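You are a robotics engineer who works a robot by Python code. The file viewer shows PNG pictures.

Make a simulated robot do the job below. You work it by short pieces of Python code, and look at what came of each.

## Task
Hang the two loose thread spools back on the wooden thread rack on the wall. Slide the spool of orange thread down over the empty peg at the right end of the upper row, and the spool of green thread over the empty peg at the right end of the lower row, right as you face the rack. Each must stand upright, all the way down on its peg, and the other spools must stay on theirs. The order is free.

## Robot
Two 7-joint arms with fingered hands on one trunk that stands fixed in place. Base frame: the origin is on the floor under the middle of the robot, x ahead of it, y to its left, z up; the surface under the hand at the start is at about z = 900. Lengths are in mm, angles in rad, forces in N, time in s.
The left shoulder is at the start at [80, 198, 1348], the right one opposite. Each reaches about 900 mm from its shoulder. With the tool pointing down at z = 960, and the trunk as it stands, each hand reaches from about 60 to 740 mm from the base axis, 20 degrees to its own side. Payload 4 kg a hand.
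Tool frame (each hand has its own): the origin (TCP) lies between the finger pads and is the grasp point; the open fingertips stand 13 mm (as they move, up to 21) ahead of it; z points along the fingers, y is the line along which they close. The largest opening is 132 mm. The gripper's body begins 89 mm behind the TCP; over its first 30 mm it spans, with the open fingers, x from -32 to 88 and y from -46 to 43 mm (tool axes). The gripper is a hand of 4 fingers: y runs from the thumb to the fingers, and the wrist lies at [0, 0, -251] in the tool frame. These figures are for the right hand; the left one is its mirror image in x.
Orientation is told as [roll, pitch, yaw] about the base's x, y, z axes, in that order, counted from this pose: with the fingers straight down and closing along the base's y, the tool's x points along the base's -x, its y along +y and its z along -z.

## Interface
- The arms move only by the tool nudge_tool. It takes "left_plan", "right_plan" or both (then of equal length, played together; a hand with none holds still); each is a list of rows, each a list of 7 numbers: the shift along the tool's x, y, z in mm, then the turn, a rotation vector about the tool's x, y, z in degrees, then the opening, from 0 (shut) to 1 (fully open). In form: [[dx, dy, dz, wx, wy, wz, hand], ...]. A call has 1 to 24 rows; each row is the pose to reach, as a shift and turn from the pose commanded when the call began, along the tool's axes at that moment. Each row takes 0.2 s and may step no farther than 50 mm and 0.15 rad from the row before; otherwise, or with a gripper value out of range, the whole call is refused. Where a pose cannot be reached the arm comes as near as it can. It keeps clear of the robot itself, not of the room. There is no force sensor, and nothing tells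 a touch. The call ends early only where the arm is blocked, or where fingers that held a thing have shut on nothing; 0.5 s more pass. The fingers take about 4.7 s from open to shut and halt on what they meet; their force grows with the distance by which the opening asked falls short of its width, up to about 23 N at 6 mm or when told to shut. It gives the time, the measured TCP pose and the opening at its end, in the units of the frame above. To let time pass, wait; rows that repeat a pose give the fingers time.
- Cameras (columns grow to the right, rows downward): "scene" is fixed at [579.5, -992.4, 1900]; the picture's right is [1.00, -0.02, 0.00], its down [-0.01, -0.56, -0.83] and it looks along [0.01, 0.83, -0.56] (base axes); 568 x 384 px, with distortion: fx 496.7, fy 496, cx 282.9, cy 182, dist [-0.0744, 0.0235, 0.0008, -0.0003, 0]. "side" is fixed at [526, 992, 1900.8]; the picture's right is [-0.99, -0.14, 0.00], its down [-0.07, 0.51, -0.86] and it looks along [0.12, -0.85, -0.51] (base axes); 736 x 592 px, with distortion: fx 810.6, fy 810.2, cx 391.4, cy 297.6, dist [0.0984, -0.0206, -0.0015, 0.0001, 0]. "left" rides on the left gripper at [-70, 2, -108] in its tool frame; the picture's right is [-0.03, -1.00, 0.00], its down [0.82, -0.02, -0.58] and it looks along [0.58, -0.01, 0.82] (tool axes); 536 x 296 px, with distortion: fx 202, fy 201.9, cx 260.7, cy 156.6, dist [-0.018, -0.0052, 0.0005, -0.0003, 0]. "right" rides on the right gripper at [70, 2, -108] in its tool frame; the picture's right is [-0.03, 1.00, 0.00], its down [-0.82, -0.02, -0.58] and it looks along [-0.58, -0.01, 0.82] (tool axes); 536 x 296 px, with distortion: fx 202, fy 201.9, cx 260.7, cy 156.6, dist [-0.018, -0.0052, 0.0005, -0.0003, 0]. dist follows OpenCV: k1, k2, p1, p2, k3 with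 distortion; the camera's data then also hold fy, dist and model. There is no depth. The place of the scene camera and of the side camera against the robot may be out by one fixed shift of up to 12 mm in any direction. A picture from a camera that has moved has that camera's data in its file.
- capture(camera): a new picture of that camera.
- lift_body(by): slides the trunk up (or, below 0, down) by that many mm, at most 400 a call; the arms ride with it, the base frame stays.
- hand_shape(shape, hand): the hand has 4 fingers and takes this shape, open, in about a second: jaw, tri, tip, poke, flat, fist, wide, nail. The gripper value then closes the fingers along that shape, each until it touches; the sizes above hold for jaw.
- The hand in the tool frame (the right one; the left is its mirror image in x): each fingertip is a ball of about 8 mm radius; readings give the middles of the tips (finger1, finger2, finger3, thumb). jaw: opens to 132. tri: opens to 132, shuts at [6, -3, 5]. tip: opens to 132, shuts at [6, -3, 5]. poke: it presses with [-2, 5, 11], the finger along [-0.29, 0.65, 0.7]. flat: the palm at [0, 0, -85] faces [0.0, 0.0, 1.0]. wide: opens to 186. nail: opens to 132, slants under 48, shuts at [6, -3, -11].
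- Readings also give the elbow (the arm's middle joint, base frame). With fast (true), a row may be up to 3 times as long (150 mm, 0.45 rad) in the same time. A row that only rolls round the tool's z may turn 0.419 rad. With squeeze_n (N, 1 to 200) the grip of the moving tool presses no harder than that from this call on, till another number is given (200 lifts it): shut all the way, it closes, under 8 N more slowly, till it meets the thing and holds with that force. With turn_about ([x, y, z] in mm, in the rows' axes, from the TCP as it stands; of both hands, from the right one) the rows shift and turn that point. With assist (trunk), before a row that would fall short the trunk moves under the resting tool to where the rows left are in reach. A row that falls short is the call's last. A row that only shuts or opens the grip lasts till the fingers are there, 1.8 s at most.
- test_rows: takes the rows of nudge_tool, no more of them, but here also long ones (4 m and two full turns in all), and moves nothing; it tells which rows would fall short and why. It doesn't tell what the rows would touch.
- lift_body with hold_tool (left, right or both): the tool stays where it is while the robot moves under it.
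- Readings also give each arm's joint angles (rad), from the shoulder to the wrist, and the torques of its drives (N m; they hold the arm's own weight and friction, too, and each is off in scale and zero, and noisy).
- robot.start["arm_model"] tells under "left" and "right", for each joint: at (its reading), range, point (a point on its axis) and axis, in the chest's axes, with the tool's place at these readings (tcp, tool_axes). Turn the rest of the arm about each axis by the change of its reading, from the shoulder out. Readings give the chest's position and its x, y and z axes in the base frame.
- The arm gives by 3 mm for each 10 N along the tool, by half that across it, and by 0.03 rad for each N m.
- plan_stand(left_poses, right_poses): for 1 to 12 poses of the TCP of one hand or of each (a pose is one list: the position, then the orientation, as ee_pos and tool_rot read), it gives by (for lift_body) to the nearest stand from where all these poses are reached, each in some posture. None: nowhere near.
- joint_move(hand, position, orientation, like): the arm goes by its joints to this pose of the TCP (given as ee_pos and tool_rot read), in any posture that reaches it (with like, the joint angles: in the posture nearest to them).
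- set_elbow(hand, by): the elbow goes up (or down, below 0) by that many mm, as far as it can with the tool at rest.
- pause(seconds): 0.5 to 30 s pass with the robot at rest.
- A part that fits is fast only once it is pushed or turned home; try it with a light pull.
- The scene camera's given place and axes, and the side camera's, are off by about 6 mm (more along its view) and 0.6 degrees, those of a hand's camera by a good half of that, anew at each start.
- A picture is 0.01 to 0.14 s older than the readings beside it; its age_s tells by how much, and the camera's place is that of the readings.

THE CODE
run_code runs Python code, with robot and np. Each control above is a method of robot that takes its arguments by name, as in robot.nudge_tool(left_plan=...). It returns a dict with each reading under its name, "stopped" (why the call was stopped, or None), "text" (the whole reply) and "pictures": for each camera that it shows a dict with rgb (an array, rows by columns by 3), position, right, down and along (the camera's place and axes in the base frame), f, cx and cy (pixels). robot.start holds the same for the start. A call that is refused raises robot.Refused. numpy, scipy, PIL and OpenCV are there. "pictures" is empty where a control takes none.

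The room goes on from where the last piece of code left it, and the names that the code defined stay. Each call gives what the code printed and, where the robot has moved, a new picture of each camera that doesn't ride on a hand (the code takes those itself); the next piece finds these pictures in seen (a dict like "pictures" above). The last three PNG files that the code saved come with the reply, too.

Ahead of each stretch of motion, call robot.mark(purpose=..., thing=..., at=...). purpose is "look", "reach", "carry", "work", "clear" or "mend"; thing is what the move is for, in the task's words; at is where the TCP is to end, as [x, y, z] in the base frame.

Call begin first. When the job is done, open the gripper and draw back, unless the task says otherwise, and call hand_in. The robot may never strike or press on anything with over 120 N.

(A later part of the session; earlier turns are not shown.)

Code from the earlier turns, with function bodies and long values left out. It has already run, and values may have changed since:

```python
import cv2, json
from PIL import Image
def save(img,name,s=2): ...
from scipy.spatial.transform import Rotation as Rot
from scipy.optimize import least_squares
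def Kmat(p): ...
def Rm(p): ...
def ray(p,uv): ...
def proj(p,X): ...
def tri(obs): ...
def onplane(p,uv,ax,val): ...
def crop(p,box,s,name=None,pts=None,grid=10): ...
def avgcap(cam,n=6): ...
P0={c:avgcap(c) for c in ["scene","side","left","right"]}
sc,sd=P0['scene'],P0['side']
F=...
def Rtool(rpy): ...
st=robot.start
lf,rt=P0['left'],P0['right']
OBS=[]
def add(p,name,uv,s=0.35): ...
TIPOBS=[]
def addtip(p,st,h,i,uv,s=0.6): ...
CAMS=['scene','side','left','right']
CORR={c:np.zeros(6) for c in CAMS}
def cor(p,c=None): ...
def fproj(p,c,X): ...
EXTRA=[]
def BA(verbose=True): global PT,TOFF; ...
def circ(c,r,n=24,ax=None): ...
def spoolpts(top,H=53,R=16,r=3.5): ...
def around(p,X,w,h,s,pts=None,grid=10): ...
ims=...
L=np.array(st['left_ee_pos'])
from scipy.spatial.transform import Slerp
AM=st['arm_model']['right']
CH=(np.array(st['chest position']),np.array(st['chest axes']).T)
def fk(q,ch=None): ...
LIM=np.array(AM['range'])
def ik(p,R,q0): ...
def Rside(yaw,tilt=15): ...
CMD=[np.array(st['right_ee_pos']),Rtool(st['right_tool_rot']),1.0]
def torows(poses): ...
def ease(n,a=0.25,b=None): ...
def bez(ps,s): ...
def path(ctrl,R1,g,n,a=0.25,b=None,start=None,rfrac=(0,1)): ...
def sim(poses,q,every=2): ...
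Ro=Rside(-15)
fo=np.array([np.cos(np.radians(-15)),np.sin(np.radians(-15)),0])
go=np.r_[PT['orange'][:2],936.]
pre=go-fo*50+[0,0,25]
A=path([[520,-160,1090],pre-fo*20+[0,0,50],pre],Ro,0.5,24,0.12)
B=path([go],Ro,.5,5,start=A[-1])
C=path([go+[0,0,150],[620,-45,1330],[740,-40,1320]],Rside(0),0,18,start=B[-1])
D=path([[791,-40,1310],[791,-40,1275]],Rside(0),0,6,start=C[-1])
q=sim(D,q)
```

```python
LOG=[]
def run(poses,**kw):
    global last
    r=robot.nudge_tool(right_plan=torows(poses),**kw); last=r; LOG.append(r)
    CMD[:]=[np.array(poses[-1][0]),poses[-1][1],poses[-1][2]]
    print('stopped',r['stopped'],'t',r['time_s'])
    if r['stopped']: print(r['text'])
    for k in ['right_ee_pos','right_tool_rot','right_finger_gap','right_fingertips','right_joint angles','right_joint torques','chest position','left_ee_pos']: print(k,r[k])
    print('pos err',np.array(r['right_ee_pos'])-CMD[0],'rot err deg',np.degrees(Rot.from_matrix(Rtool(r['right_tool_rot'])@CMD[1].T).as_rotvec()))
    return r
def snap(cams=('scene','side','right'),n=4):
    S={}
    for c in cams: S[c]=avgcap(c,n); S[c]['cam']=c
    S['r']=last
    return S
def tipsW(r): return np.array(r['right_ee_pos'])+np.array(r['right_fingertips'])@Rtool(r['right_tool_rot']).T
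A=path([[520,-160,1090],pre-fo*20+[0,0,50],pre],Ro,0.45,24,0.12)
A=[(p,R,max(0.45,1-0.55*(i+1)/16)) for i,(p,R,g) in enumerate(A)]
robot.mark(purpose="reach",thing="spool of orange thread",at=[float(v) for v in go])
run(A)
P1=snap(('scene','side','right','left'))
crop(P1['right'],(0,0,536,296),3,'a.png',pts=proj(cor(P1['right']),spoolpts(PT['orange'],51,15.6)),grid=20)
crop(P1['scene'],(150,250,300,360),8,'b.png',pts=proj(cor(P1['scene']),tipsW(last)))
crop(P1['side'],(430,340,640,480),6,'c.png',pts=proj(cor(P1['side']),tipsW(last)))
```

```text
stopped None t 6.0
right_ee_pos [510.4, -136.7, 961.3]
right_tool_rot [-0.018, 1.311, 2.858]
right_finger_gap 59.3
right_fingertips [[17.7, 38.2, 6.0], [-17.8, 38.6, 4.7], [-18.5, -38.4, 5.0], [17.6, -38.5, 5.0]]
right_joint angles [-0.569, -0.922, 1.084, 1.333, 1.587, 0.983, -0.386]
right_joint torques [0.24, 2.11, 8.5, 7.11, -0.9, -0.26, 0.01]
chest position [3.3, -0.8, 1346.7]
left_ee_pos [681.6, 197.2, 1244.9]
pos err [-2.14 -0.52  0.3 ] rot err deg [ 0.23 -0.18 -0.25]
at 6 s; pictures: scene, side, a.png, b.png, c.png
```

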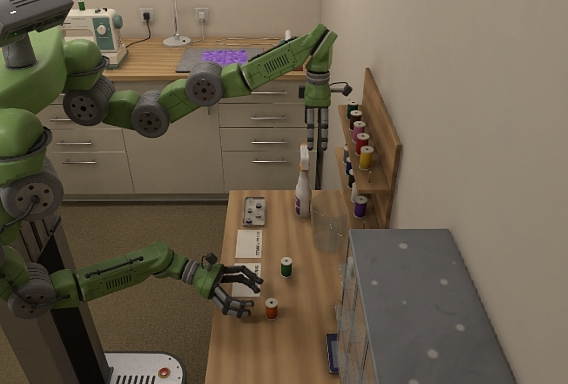

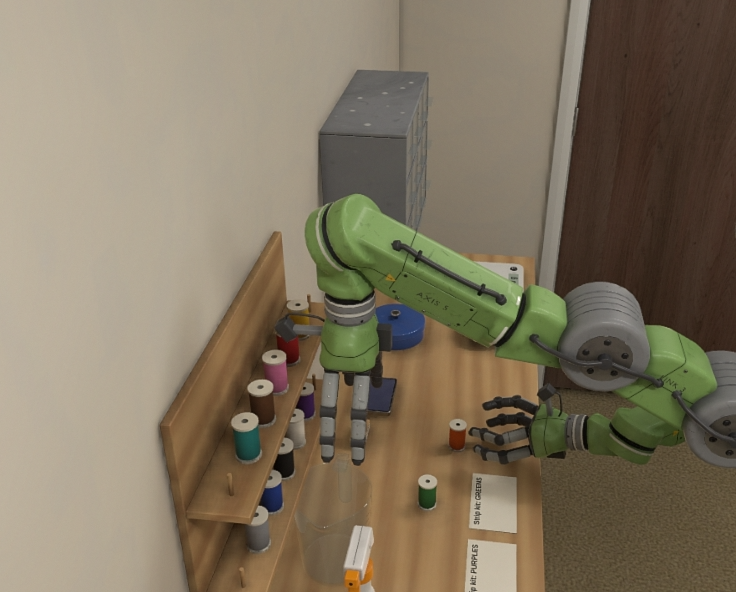

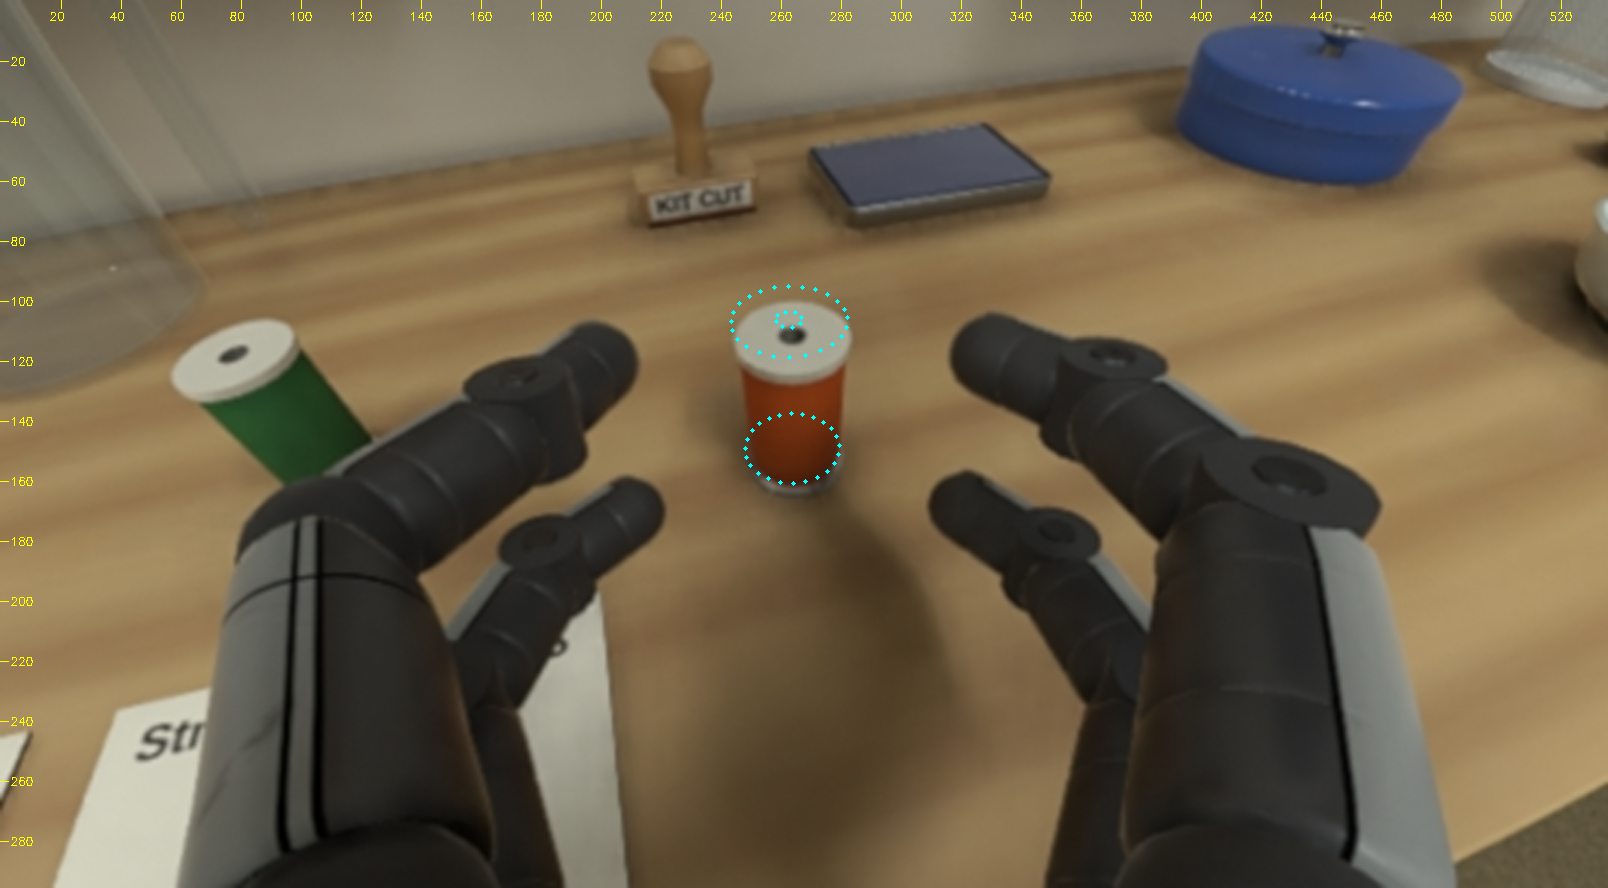

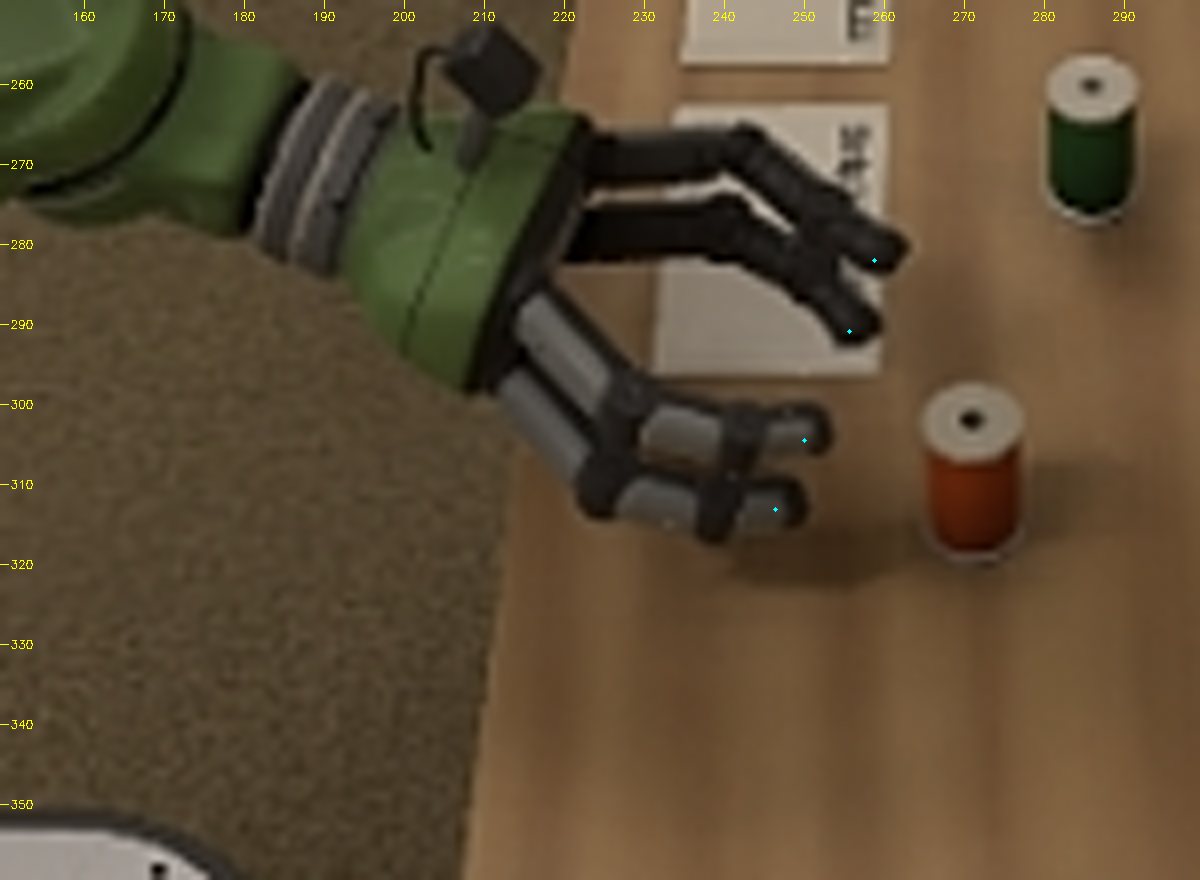

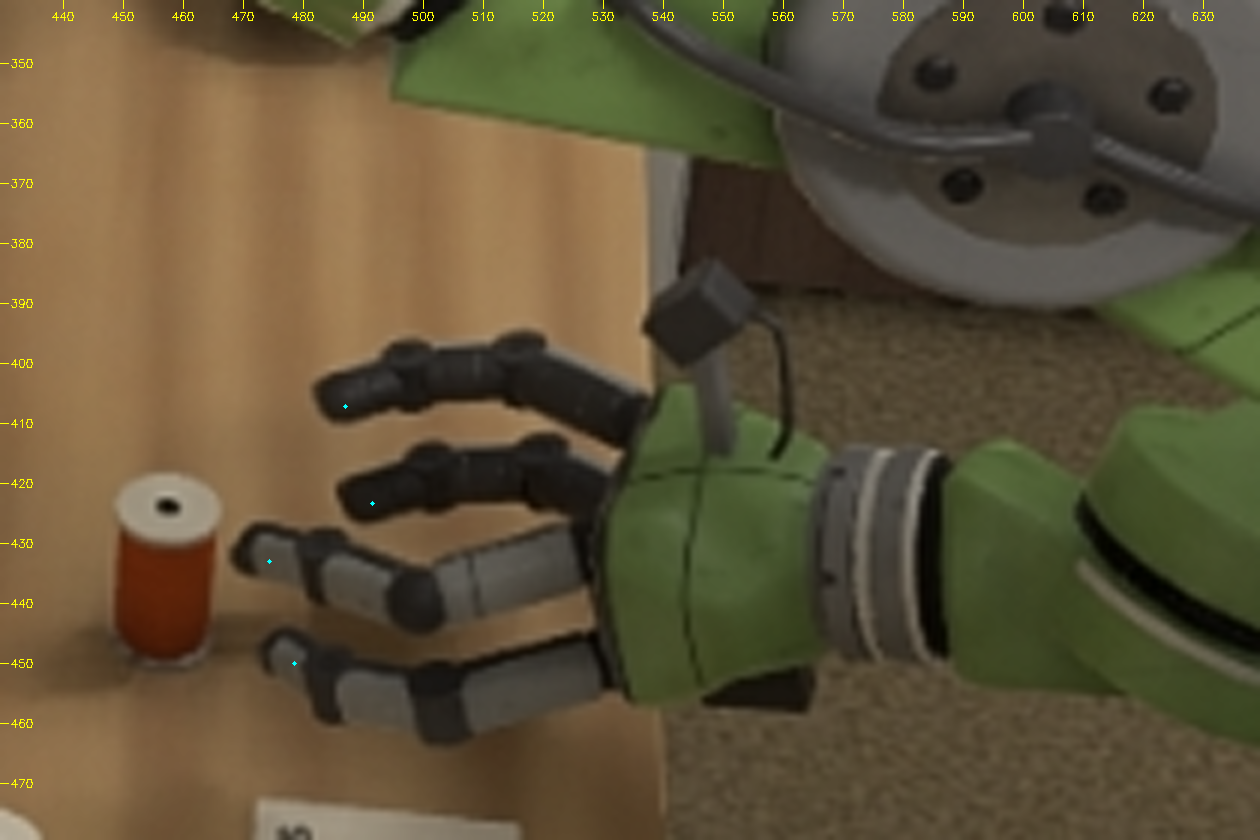

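```python
def blob(p,uv,rx,ry=None,dark=True):
    ry=ry or rx
    g=p['rgb'].astype(float).mean(2);S=8
    u,v=uv
    for it in range(5):
        xs=np.linspace(-rx,rx,41);ys=np.linspace(-ry,ry,41);X,Y=np.meshgrid(xs,ys)
        I=cv2.remap(g.astype(np.float32),(X+u).astype(np.float32),(Y+v).astype(np.float32),cv2.INTER_CUBIC)
        if not dark: I=-I
        rr=(X/rx)**2+(Y/ry)**2;m=rr<=1;bg=np.median(I[m&(rr>.7)]);lo=I[m].min()
        w=np.clip((bg-I)/(bg-lo)-.25,0,.5)*m
        u+=(w*X).sum()/w.sum();v+=(w*Y).sum()/w.sum()
    return np.array([u,v])
for i,(p,n,uv,s) in enumerate(OBS):
    if n in('green','orange','yellow','pink','brown','teal','purple') and p['cam']!='right':
        r={'scene':(2.8,2.0),'side':(4.5,3.2),'left':(3.5,3.5)}[p['cam']]
        if n=='purple' and p['cam']=='side': continue
        b=blob(p,uv,*r);print(p['cam'],n,b-uv);OBS[i]=(p,n,b,0.15)
r1=P1['right']
add(r1,'orange',blob(r1,(263.5,111.2),8,6),.4);add(r1,'green',blob(r1,(77.4,117.5),8,6),.5)
print(OBS[-2][2],OBS[-1][2])
a=crop(r1,(200,0,360,85),8);b=crop(r1,(0,190,160,275),8)
Image.fromarray(np.vstack([a,b])).save('a.png')
crop(r1,(180,90,360,190),8,'b.png',pts=proj(cor(r1),tipsW(last)))
crop(P1['scene'],(330,130,400,235),11,'c.png')
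```

```text
scene green [0.01 0.07]
side green [0.09 0.11]
scene orange [-0.02  0.03]
side orange [0.05 0.09]
scene yellow [0.06 0.09]
side yellow [-0.1   0.07]
scene pink [0.07 0.1 ]
side pink [ 0.   -0.03]
scene brown [ 0.08 -0.02]
side brown [0.01 0.05]
scene teal [ 0.04 -0.01]
side teal [0.09 0.09]
scene purple [0.07 0.05]
left green [0.11 0.14]
[263.77 111.49] [ 77.33 117.79]
at 6 s; pictures: a.png, b.png, c.png
```

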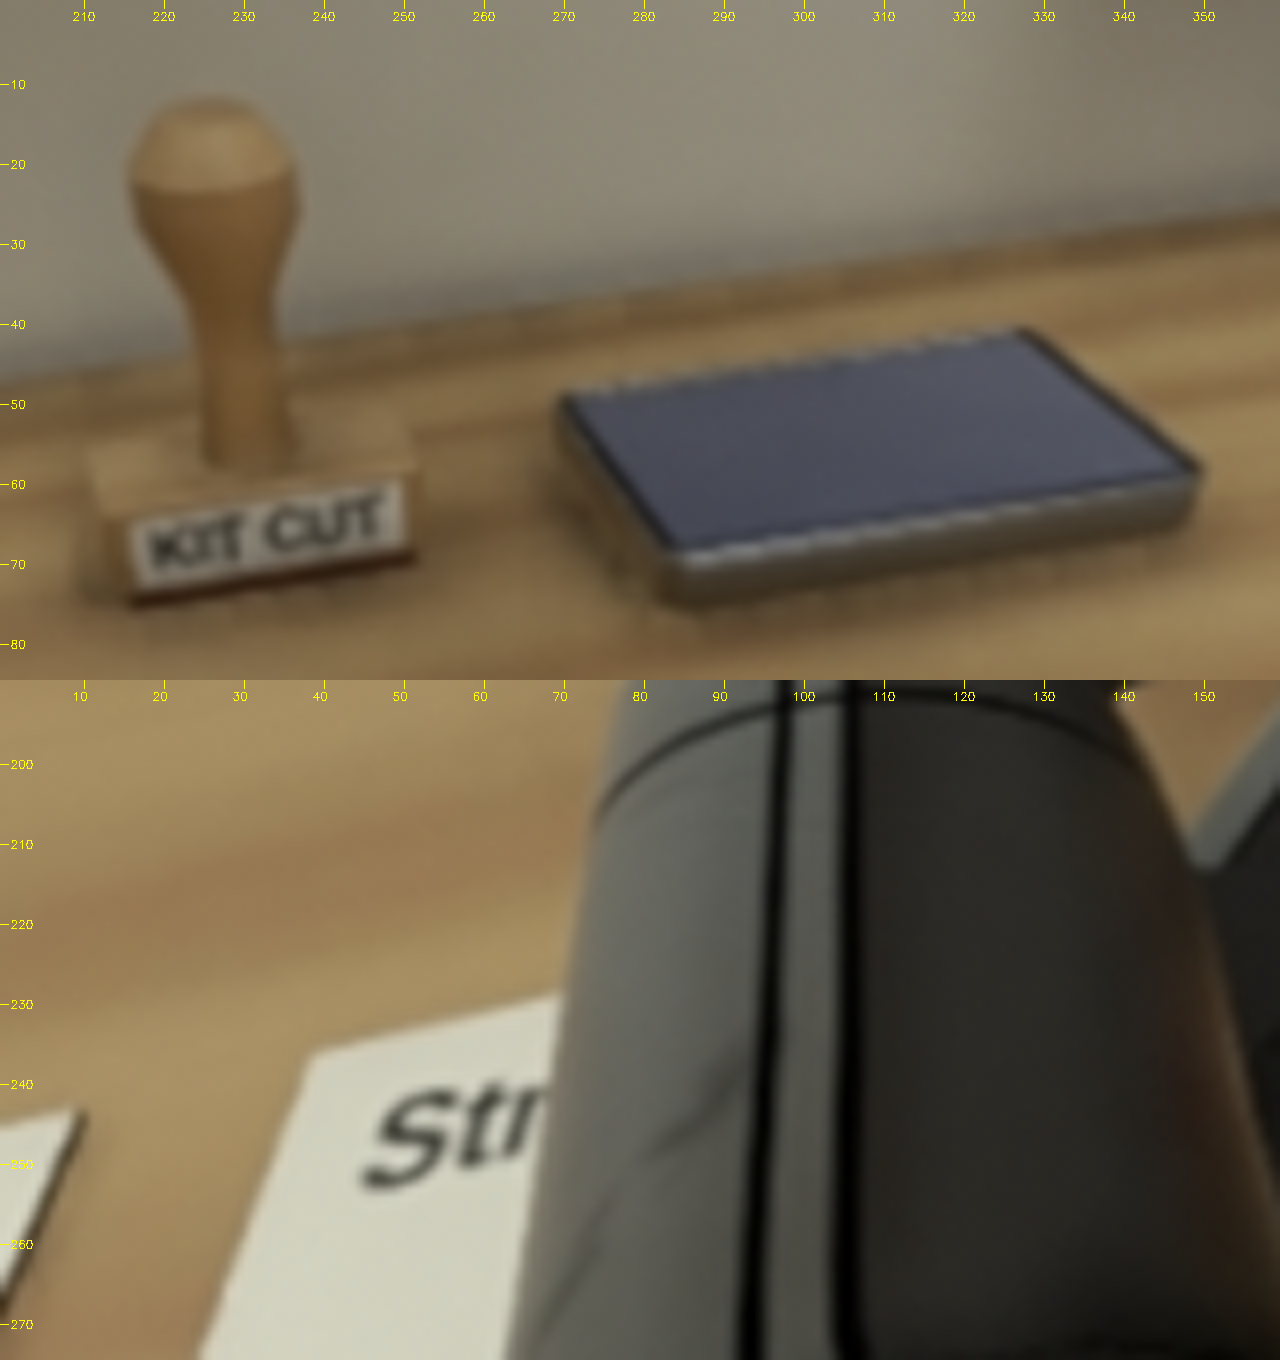

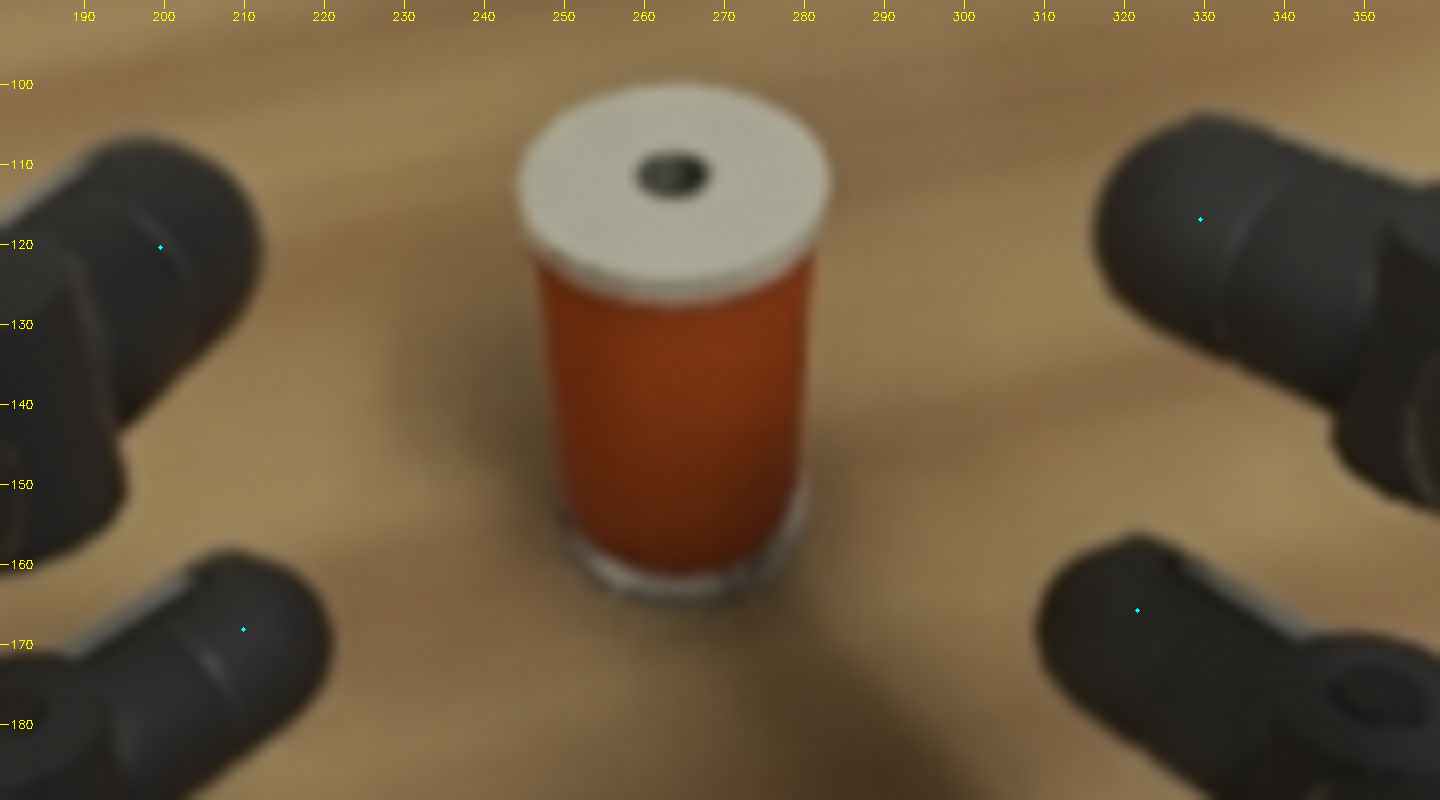

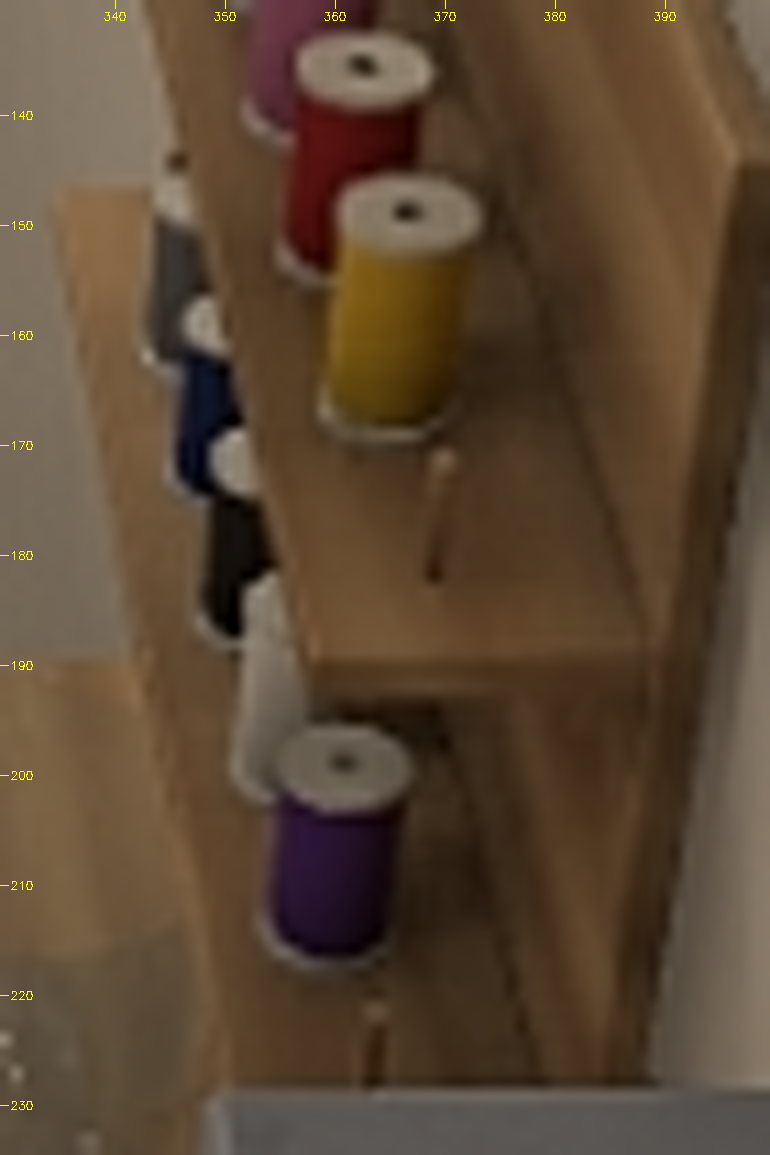

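```python
add(r1,'ink_fl',(270.0,49.2),.7);add(r1,'ink_fr',(327.5,40.6),.7);add(r1,'ink_nr',(349.6,58.0),.7);add(r1,'ink_nl',(283.2,68.4),.7)
add(r1,'pG_fl',(38.6,236.0),.7);add(r1,'pP_fr',(9.5,242.9),.7)
for i,uv in enumerate([(330,118),(320.8,168.3),(209.7,170),(199.1,121.3)]): addtip(r1,last,'right',i,uv,1.2)
for i,uv in enumerate([(250.2,302.9),(247.2,312.2),(256.4,289.7),(259.8,280.5)]): addtip(sc,last,'right',i,uv,.5)
for i,uv in enumerate([(486.3,405.6),(490.3,422.3),(477.5,448.8),(472.7,431.2)]): addtip(sd,last,'right',i,uv,.6)
BA()
Image.fromarray(np.hstack([around(r1,PT['orange']-[0,0,26],70,90,10,spoolpts(PT['orange'],50,15.6,3.6)),around(r1,PT['green']-[0,0,16],80,90,10,spoolpts(PT['green'],50,15.6,3.6))])).save('a.png')
```

```text
scene [-4.3   5.51 -1.58] [-0.45 -0.1  -0.42]
side [ 6.97 -0.5   3.23] [-0.12 -0.14  0.22]
left [2.58 0.71 5.75] [-0.04  0.17  0.14]
right [-2.73 -2.92  6.43] [-0.23 -0.2  -0.21]
tipoff [0.54 2.34] shift [-4.46 -3.52 -2.  ] cost 30.463205802364158 137
backtop_fl [ 834.18  377.48 1357.74] [1.3  2.08 1.91]
brown [ 791.23  218.84 1291.26] [0.58 0.99 1.1 ]
cab_c [ 687.24 -400.62 1397.78] [1.55 2.66 1.94]
d1 [ 764.15 -442.09 1399.29] [1.12 1.64 1.37]
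d2 [ 708.6  -516.89 1399.31] [1.19 1.66 1.36]
d3 [ 805.56 -516.96 1399.31] [1.23 1.65 1.37]
d4 [ 742.56 -553.35 1399.27] [1.24 1.66 1.37]
d5 [ 804.64 -596.1  1399.29] [1.32 1.66 1.37]
d6 [ 759.84 -634.22 1399.31] [1.35 1.67 1.37]
d7 [ 830.89 -480.07 1399.31] [1.2  1.64 1.37]
green [600.62  -0.17 951.58] [0.47 0.52 0.49]
ink_fl [ 764.86 -218.29  911.76] [1.18 0.83 1.35]
ink_fr [ 765.55 -322.31  911.75] [1.35 1.24 1.56]
ink_nl [ 696.38 -217.7   912.45] [0.77 0.67 1.02]
ink_nr [ 696.04 -322.62  911.74] [0.81 0.86 1.04]
orange [ 560.76 -149.92  951.5 ] [0.54 0.38 0.48]
pG_fl [528.96  43.92 901.02] [0.71 0.78 0.63]
pG_fr [528.74 -83.63 901.  ] [0.76 0.82 0.64]
pG_nl [452.65  43.8  901.06] [0.91 0.94 0.65]
pG_nr [452.99 -83.47 901.02] [0.89 0.85 0.65]
pP_fr [528.81  66.24 901.04] [0.72 0.81 0.63]
pP_nr [452.9   66.36 901.04] [0.91 0.95 0.65]
pegL [ 791.52  -39.61 1119.92] [0.71 1.08 1.02]
pegU [ 791.14  -40.21 1269.14] [0.74 1.26 1.19]
pegUleft [ 791.35  347.97 1269.15] [1.01 1.58 1.21]
pink [ 791.48  153.49 1291.2 ] [0.55 0.95 1.1 ]
purple [ 791.01   24.19 1141.88] [0.51 0.74 0.82]
shelfU_fl [ 762.01  378.37 1237.87] [1.08 1.95 1.9 ]
teal [ 791.3   283.66 1291.25] [0.61 1.05 1.1 ]
yellow [ 791.26   23.97 1291.26] [0.55 0.92 1.1 ]
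tips [-0.04 -1.   -0.69 -0.51  0.05  0.21 -0.13 -0.03  0.89 -1.15 -0.2  -1.23  0.23  1.41 -0.54  0.85 -0.13  0.35  1.05 -0.71  0.81  0.16  0.76  0.27
  1.66 -0.9  -0.67 -0.38 -0.72  0.4   1.27  1.9   0.08  0.5   0.33  0.39 -0.21  1.1  -0.45  0.33  0.45 -0.69 -0.39  0.08  0.64  1.23]
at 6 s; pictures: a.png
```

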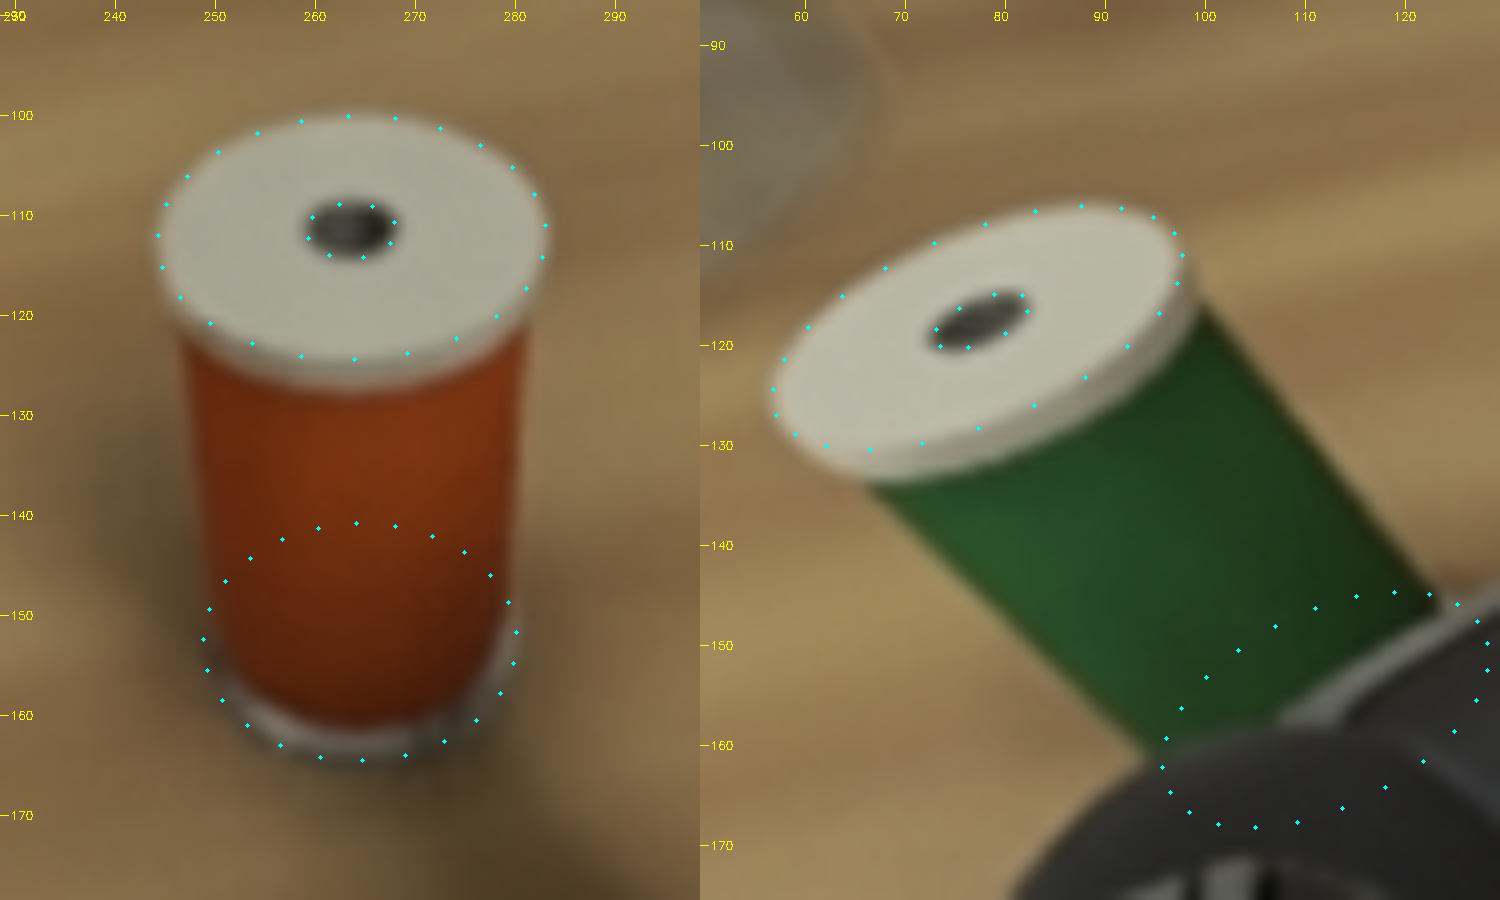

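```python
def perr(): return np.array(last['right_ee_pos'])-CMD[0]
go=np.r_[PT['orange'][:2],928.8]-6.5*Ro[:,2]
tgt=go-perr()
run(path([tgt-fo*20+[0,0,4],tgt],Ro,0.34,7,0.3,0.5))
P2=snap()
r2=P2['right']
Image.fromarray(around(r2,PT['orange']-[0,0,22],170,130,7,np.vstack([spoolpts(PT['orange'],51,15.6,3.8),tipsW(last)]))).save('a.png')
Image.fromarray(np.hstack([around(P2['scene'],PT['orange']-[20,0,22],70,60,11,tipsW(last)),around(P2['side'],PT['orange']-[50,0,22],130,110,6,tipsW(last))])).save('b.png')
print(tipsW(last))
```

```text
stopped None t 7.7
right_ee_pos [553.5, -148.2, 930.2]
right_tool_rot [-0.018, 1.313, 2.858]
right_finger_gap 44.9
right_fingertips [[17.5, 30.3, 4.7], [-17.6, 30.5, 4.8], [-17.5, -30.5, 3.9], [18.0, -31.1, 4.4]]
right_joint angles [-0.445, -0.74, 1.0, 1.182, 1.6, 0.826, -0.312]
right_joint torques [0.75, 4.58, 9.14, 6.29, -0.61, -0.4, -0.02]
chest position [3.5, -0.8, 1346.7]
left_ee_pos [681.6, 197.2, 1245.0]
pos err [-3.34 -0.43  0.02] rot err deg [ 0.19 -0.29 -0.25]
[[ 554.2  -179.87  945.78]
 [ 545.65 -177.59  911.82]
 [ 560.88 -118.51  912.42]
 [ 570.19 -120.59  946.63]]
at 8 s; pictures: scene, side, a.png, b.png
```

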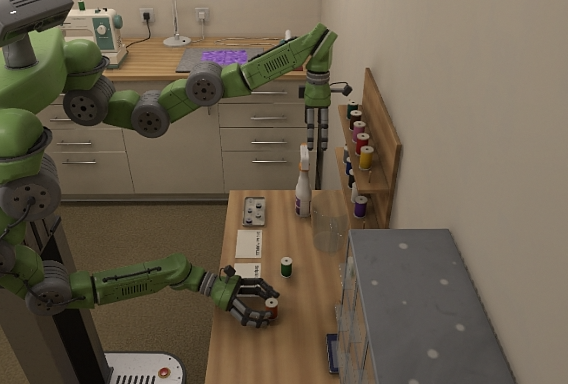

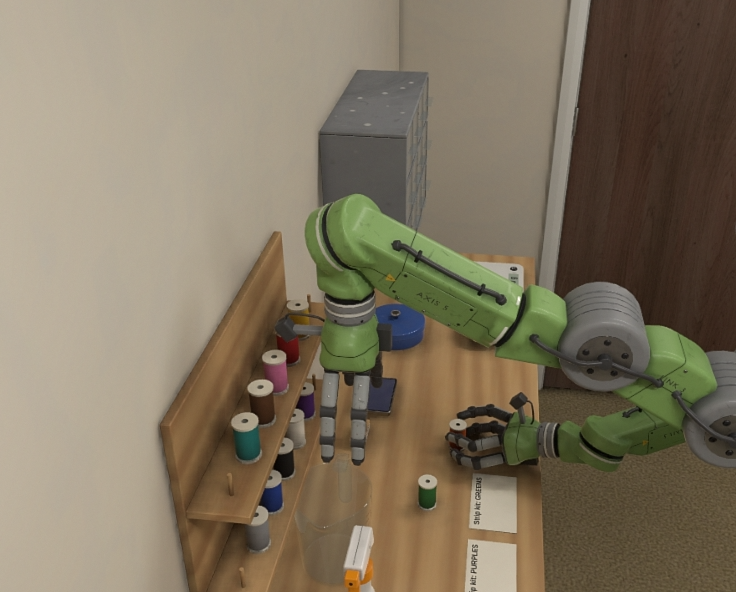

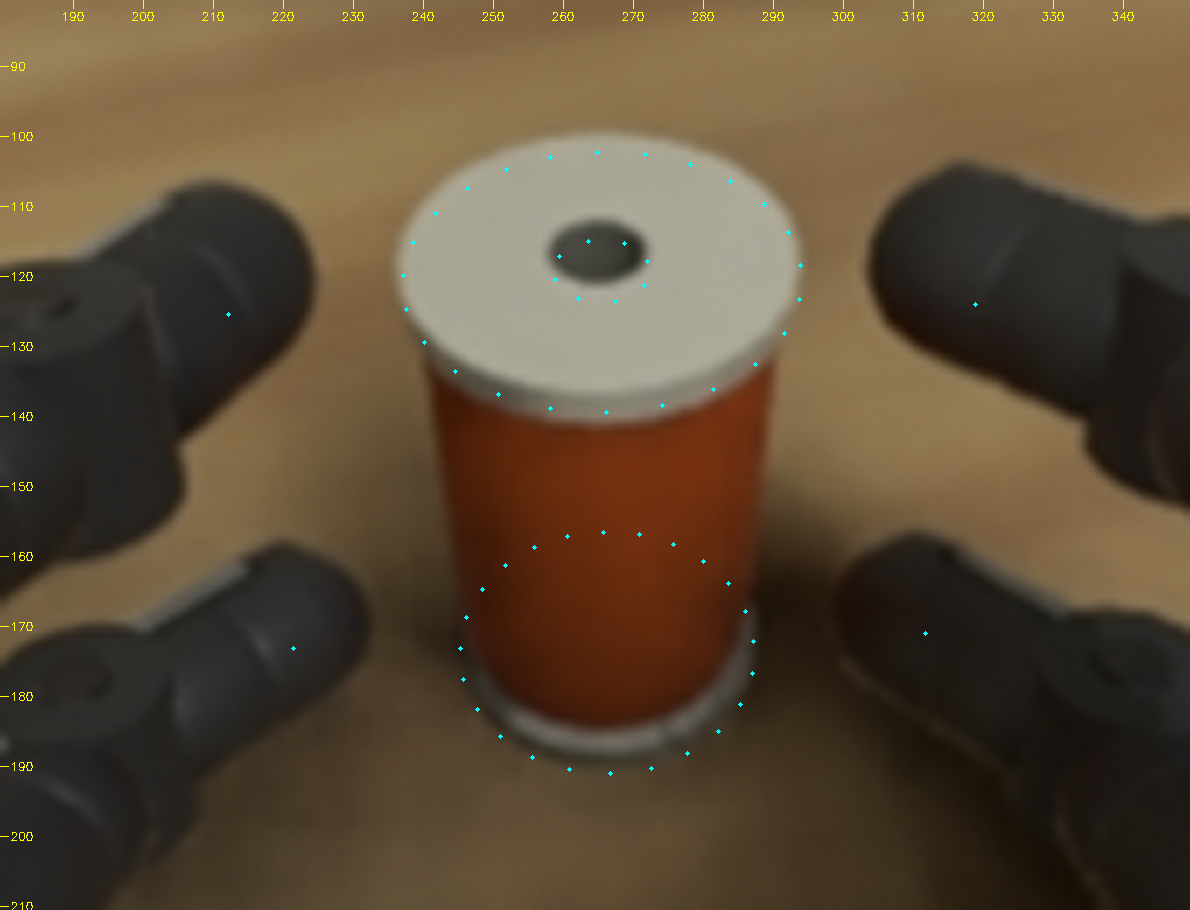

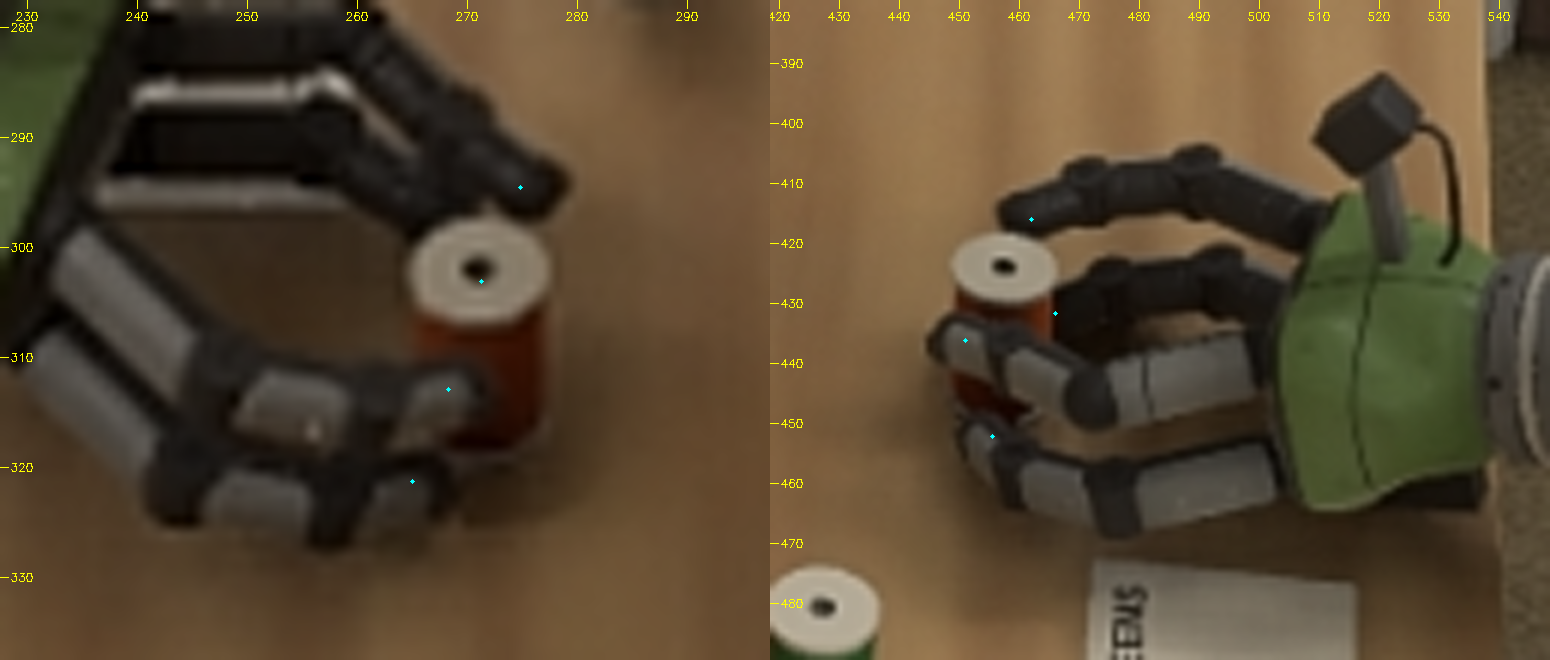

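```python
t=CMD[0]+fo*1.3
run([(t,Ro,0.0),(t,Ro,0.0),(t,Ro,0.0),(t,Ro,0.0),(t,Ro,0.0)],squeeze_n=7.5)
P3=snap()
r3=P3['right']
Image.fromarray(np.hstack([crop(r2,(195,85,335,205),6),crop(r3,(195,85,335,205),6)])).save('a.png')
Image.fromarray(np.hstack([around(P3['scene'],PT['orange']-[20,0,22],70,60,11,tipsW(last)),around(P3['side'],PT['orange']-[50,0,22],130,110,6,tipsW(last))])).save('b.png')
for S in (P2,P3): print(blob(S['right'],(265,116),11,8),blob(S['scene'],(271,302),2.8,2),blob(S['side'],(457.5,424),4.5,3.2))
```

```text
stopped None t 9.1
right_ee_pos [554.8, -147.4, 931.4]
right_tool_rot [-0.016, 1.31, 2.859]
right_finger_gap 26.0
right_fingertips [[17.7, 20.3, 4.0], [-18.3, 20.4, 4.8], [-17.5, -21.0, 5.0], [18.2, -20.2, 4.7]]
right_joint angles [-0.443, -0.738, 1.002, 1.18, 1.604, 0.822, -0.316]
right_joint torques [0.26, 3.78, 9.11, 6.71, -0.63, -0.28, -0.03]
chest position [3.5, -0.8, 1346.7]
left_ee_pos [681.7, 197.2, 1244.9]
pos err [-3.29  0.71  1.22] rot err deg [ 0.21 -0.12 -0.31]
[265.02 116.6 ] [270.96 302.04] [457.55 423.96]
[264.42 118.51] [270.92 301.72] [457.67 424.16]
at 9 s; pictures: scene, side, a.png, b.png
```

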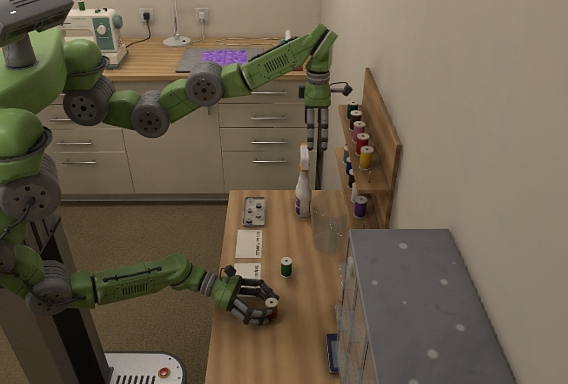

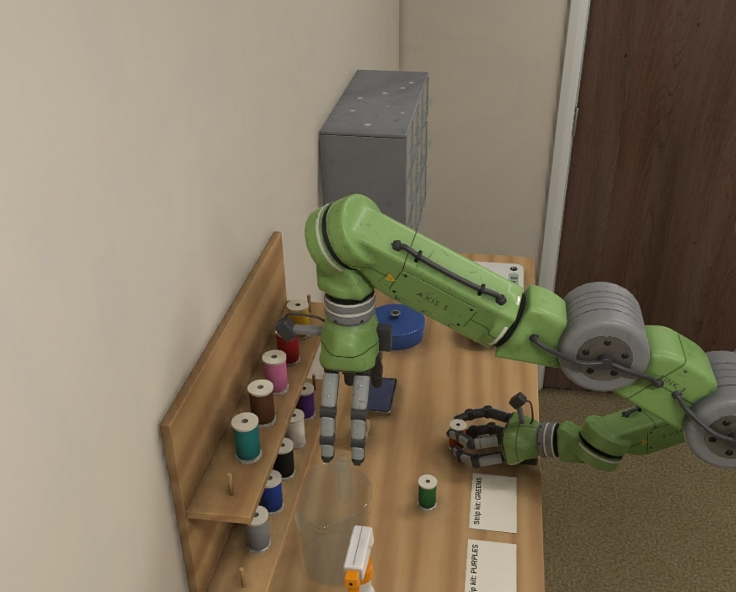

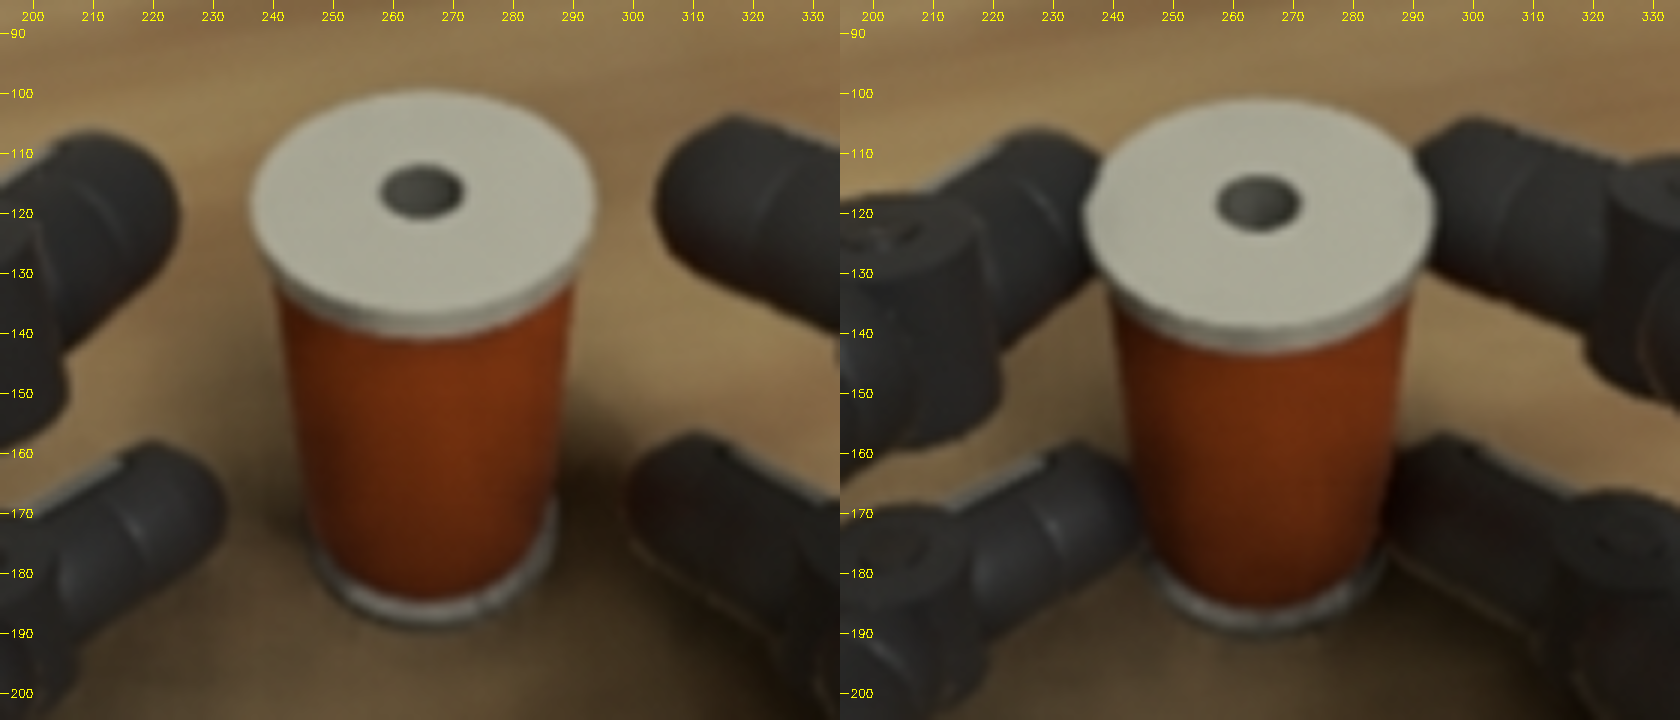

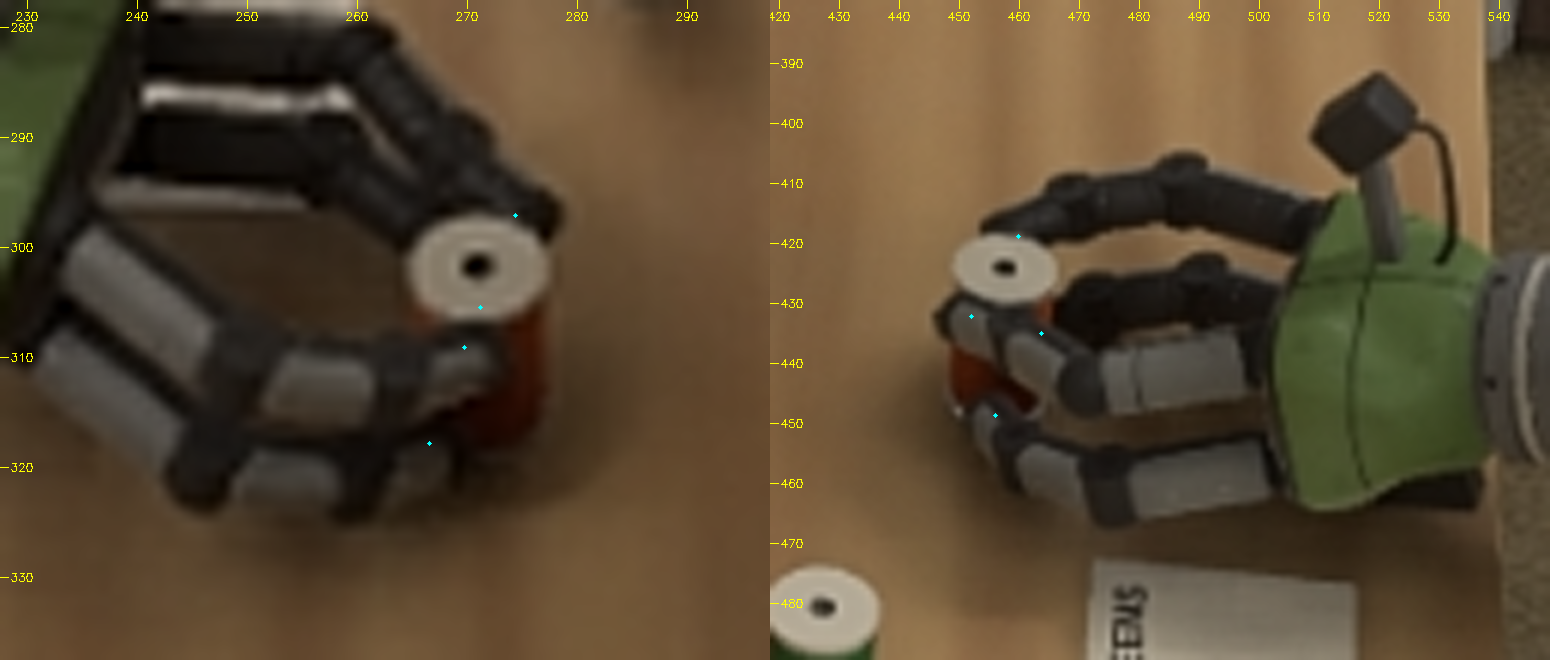

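```python
R0=Rside(0)
robot.mark(purpose="carry",thing="spool of orange thread",at=[785.,-40.,1271.])
C=path([CMD[0]+[0,0,130],[650,-48,1215],[708,-41,1277]],R0,0.0,17,0.3,0.3,rfrac=(0.08,1))
print(robot.test_rows(right_plan=torows(C))['text'])
run(C)
P4=snap(('scene','side','right','left'))
r4=P4['right']
crop(r4,(0,0,536,296),3,'a.png',pts=proj(cor(r4),[PT[k] for k in ['pegU','yellow','pink','pegL','purple']]),grid=20)
Image.fromarray(np.hstack([crop(r3,(195,55,335,205),6),crop(r4,(195,55,335,205),6)])).save('b.png')
print(blob(r4,(265,118),11,8))
```

```text
every row is in reach
right fingertips at the last pose, as now bent (base frame): [[715.0, -63.0, 1294.0], [706.0, -62.0, 1259.0], [706.0, -21.0, 1259.0], [715.0, -22.0, 1294.0]]
stopped None t 13.4
right_ee_pos [706.2, -42.8, 1275.9]
right_tool_rot [0.005, 1.309, -3.134]
right_finger_gap 26.1
right_fingertips [[17.8, 20.0, 4.7], [-18.3, 20.4, 4.8], [-17.5, -21.0, 5.0], [17.9, -20.8, 4.9]]
right_joint angles [-0.389, -0.168, 1.592, 0.789, 2.37, 1.14, -1.504]
right_joint torques [0.55, 12.16, 12.25, 6.78, -0.22, -0.97, -0.09]
chest position [4.1, 0.4, 1344.1]
left_ee_pos [682.1, 197.6, 1244.9]
pos err [-1.8 -1.8 -1.1] rot err deg [-0.07 -0.    0.16]
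[263.9  118.72]
at 13 s; pictures: scene, side, a.png, b.png
```

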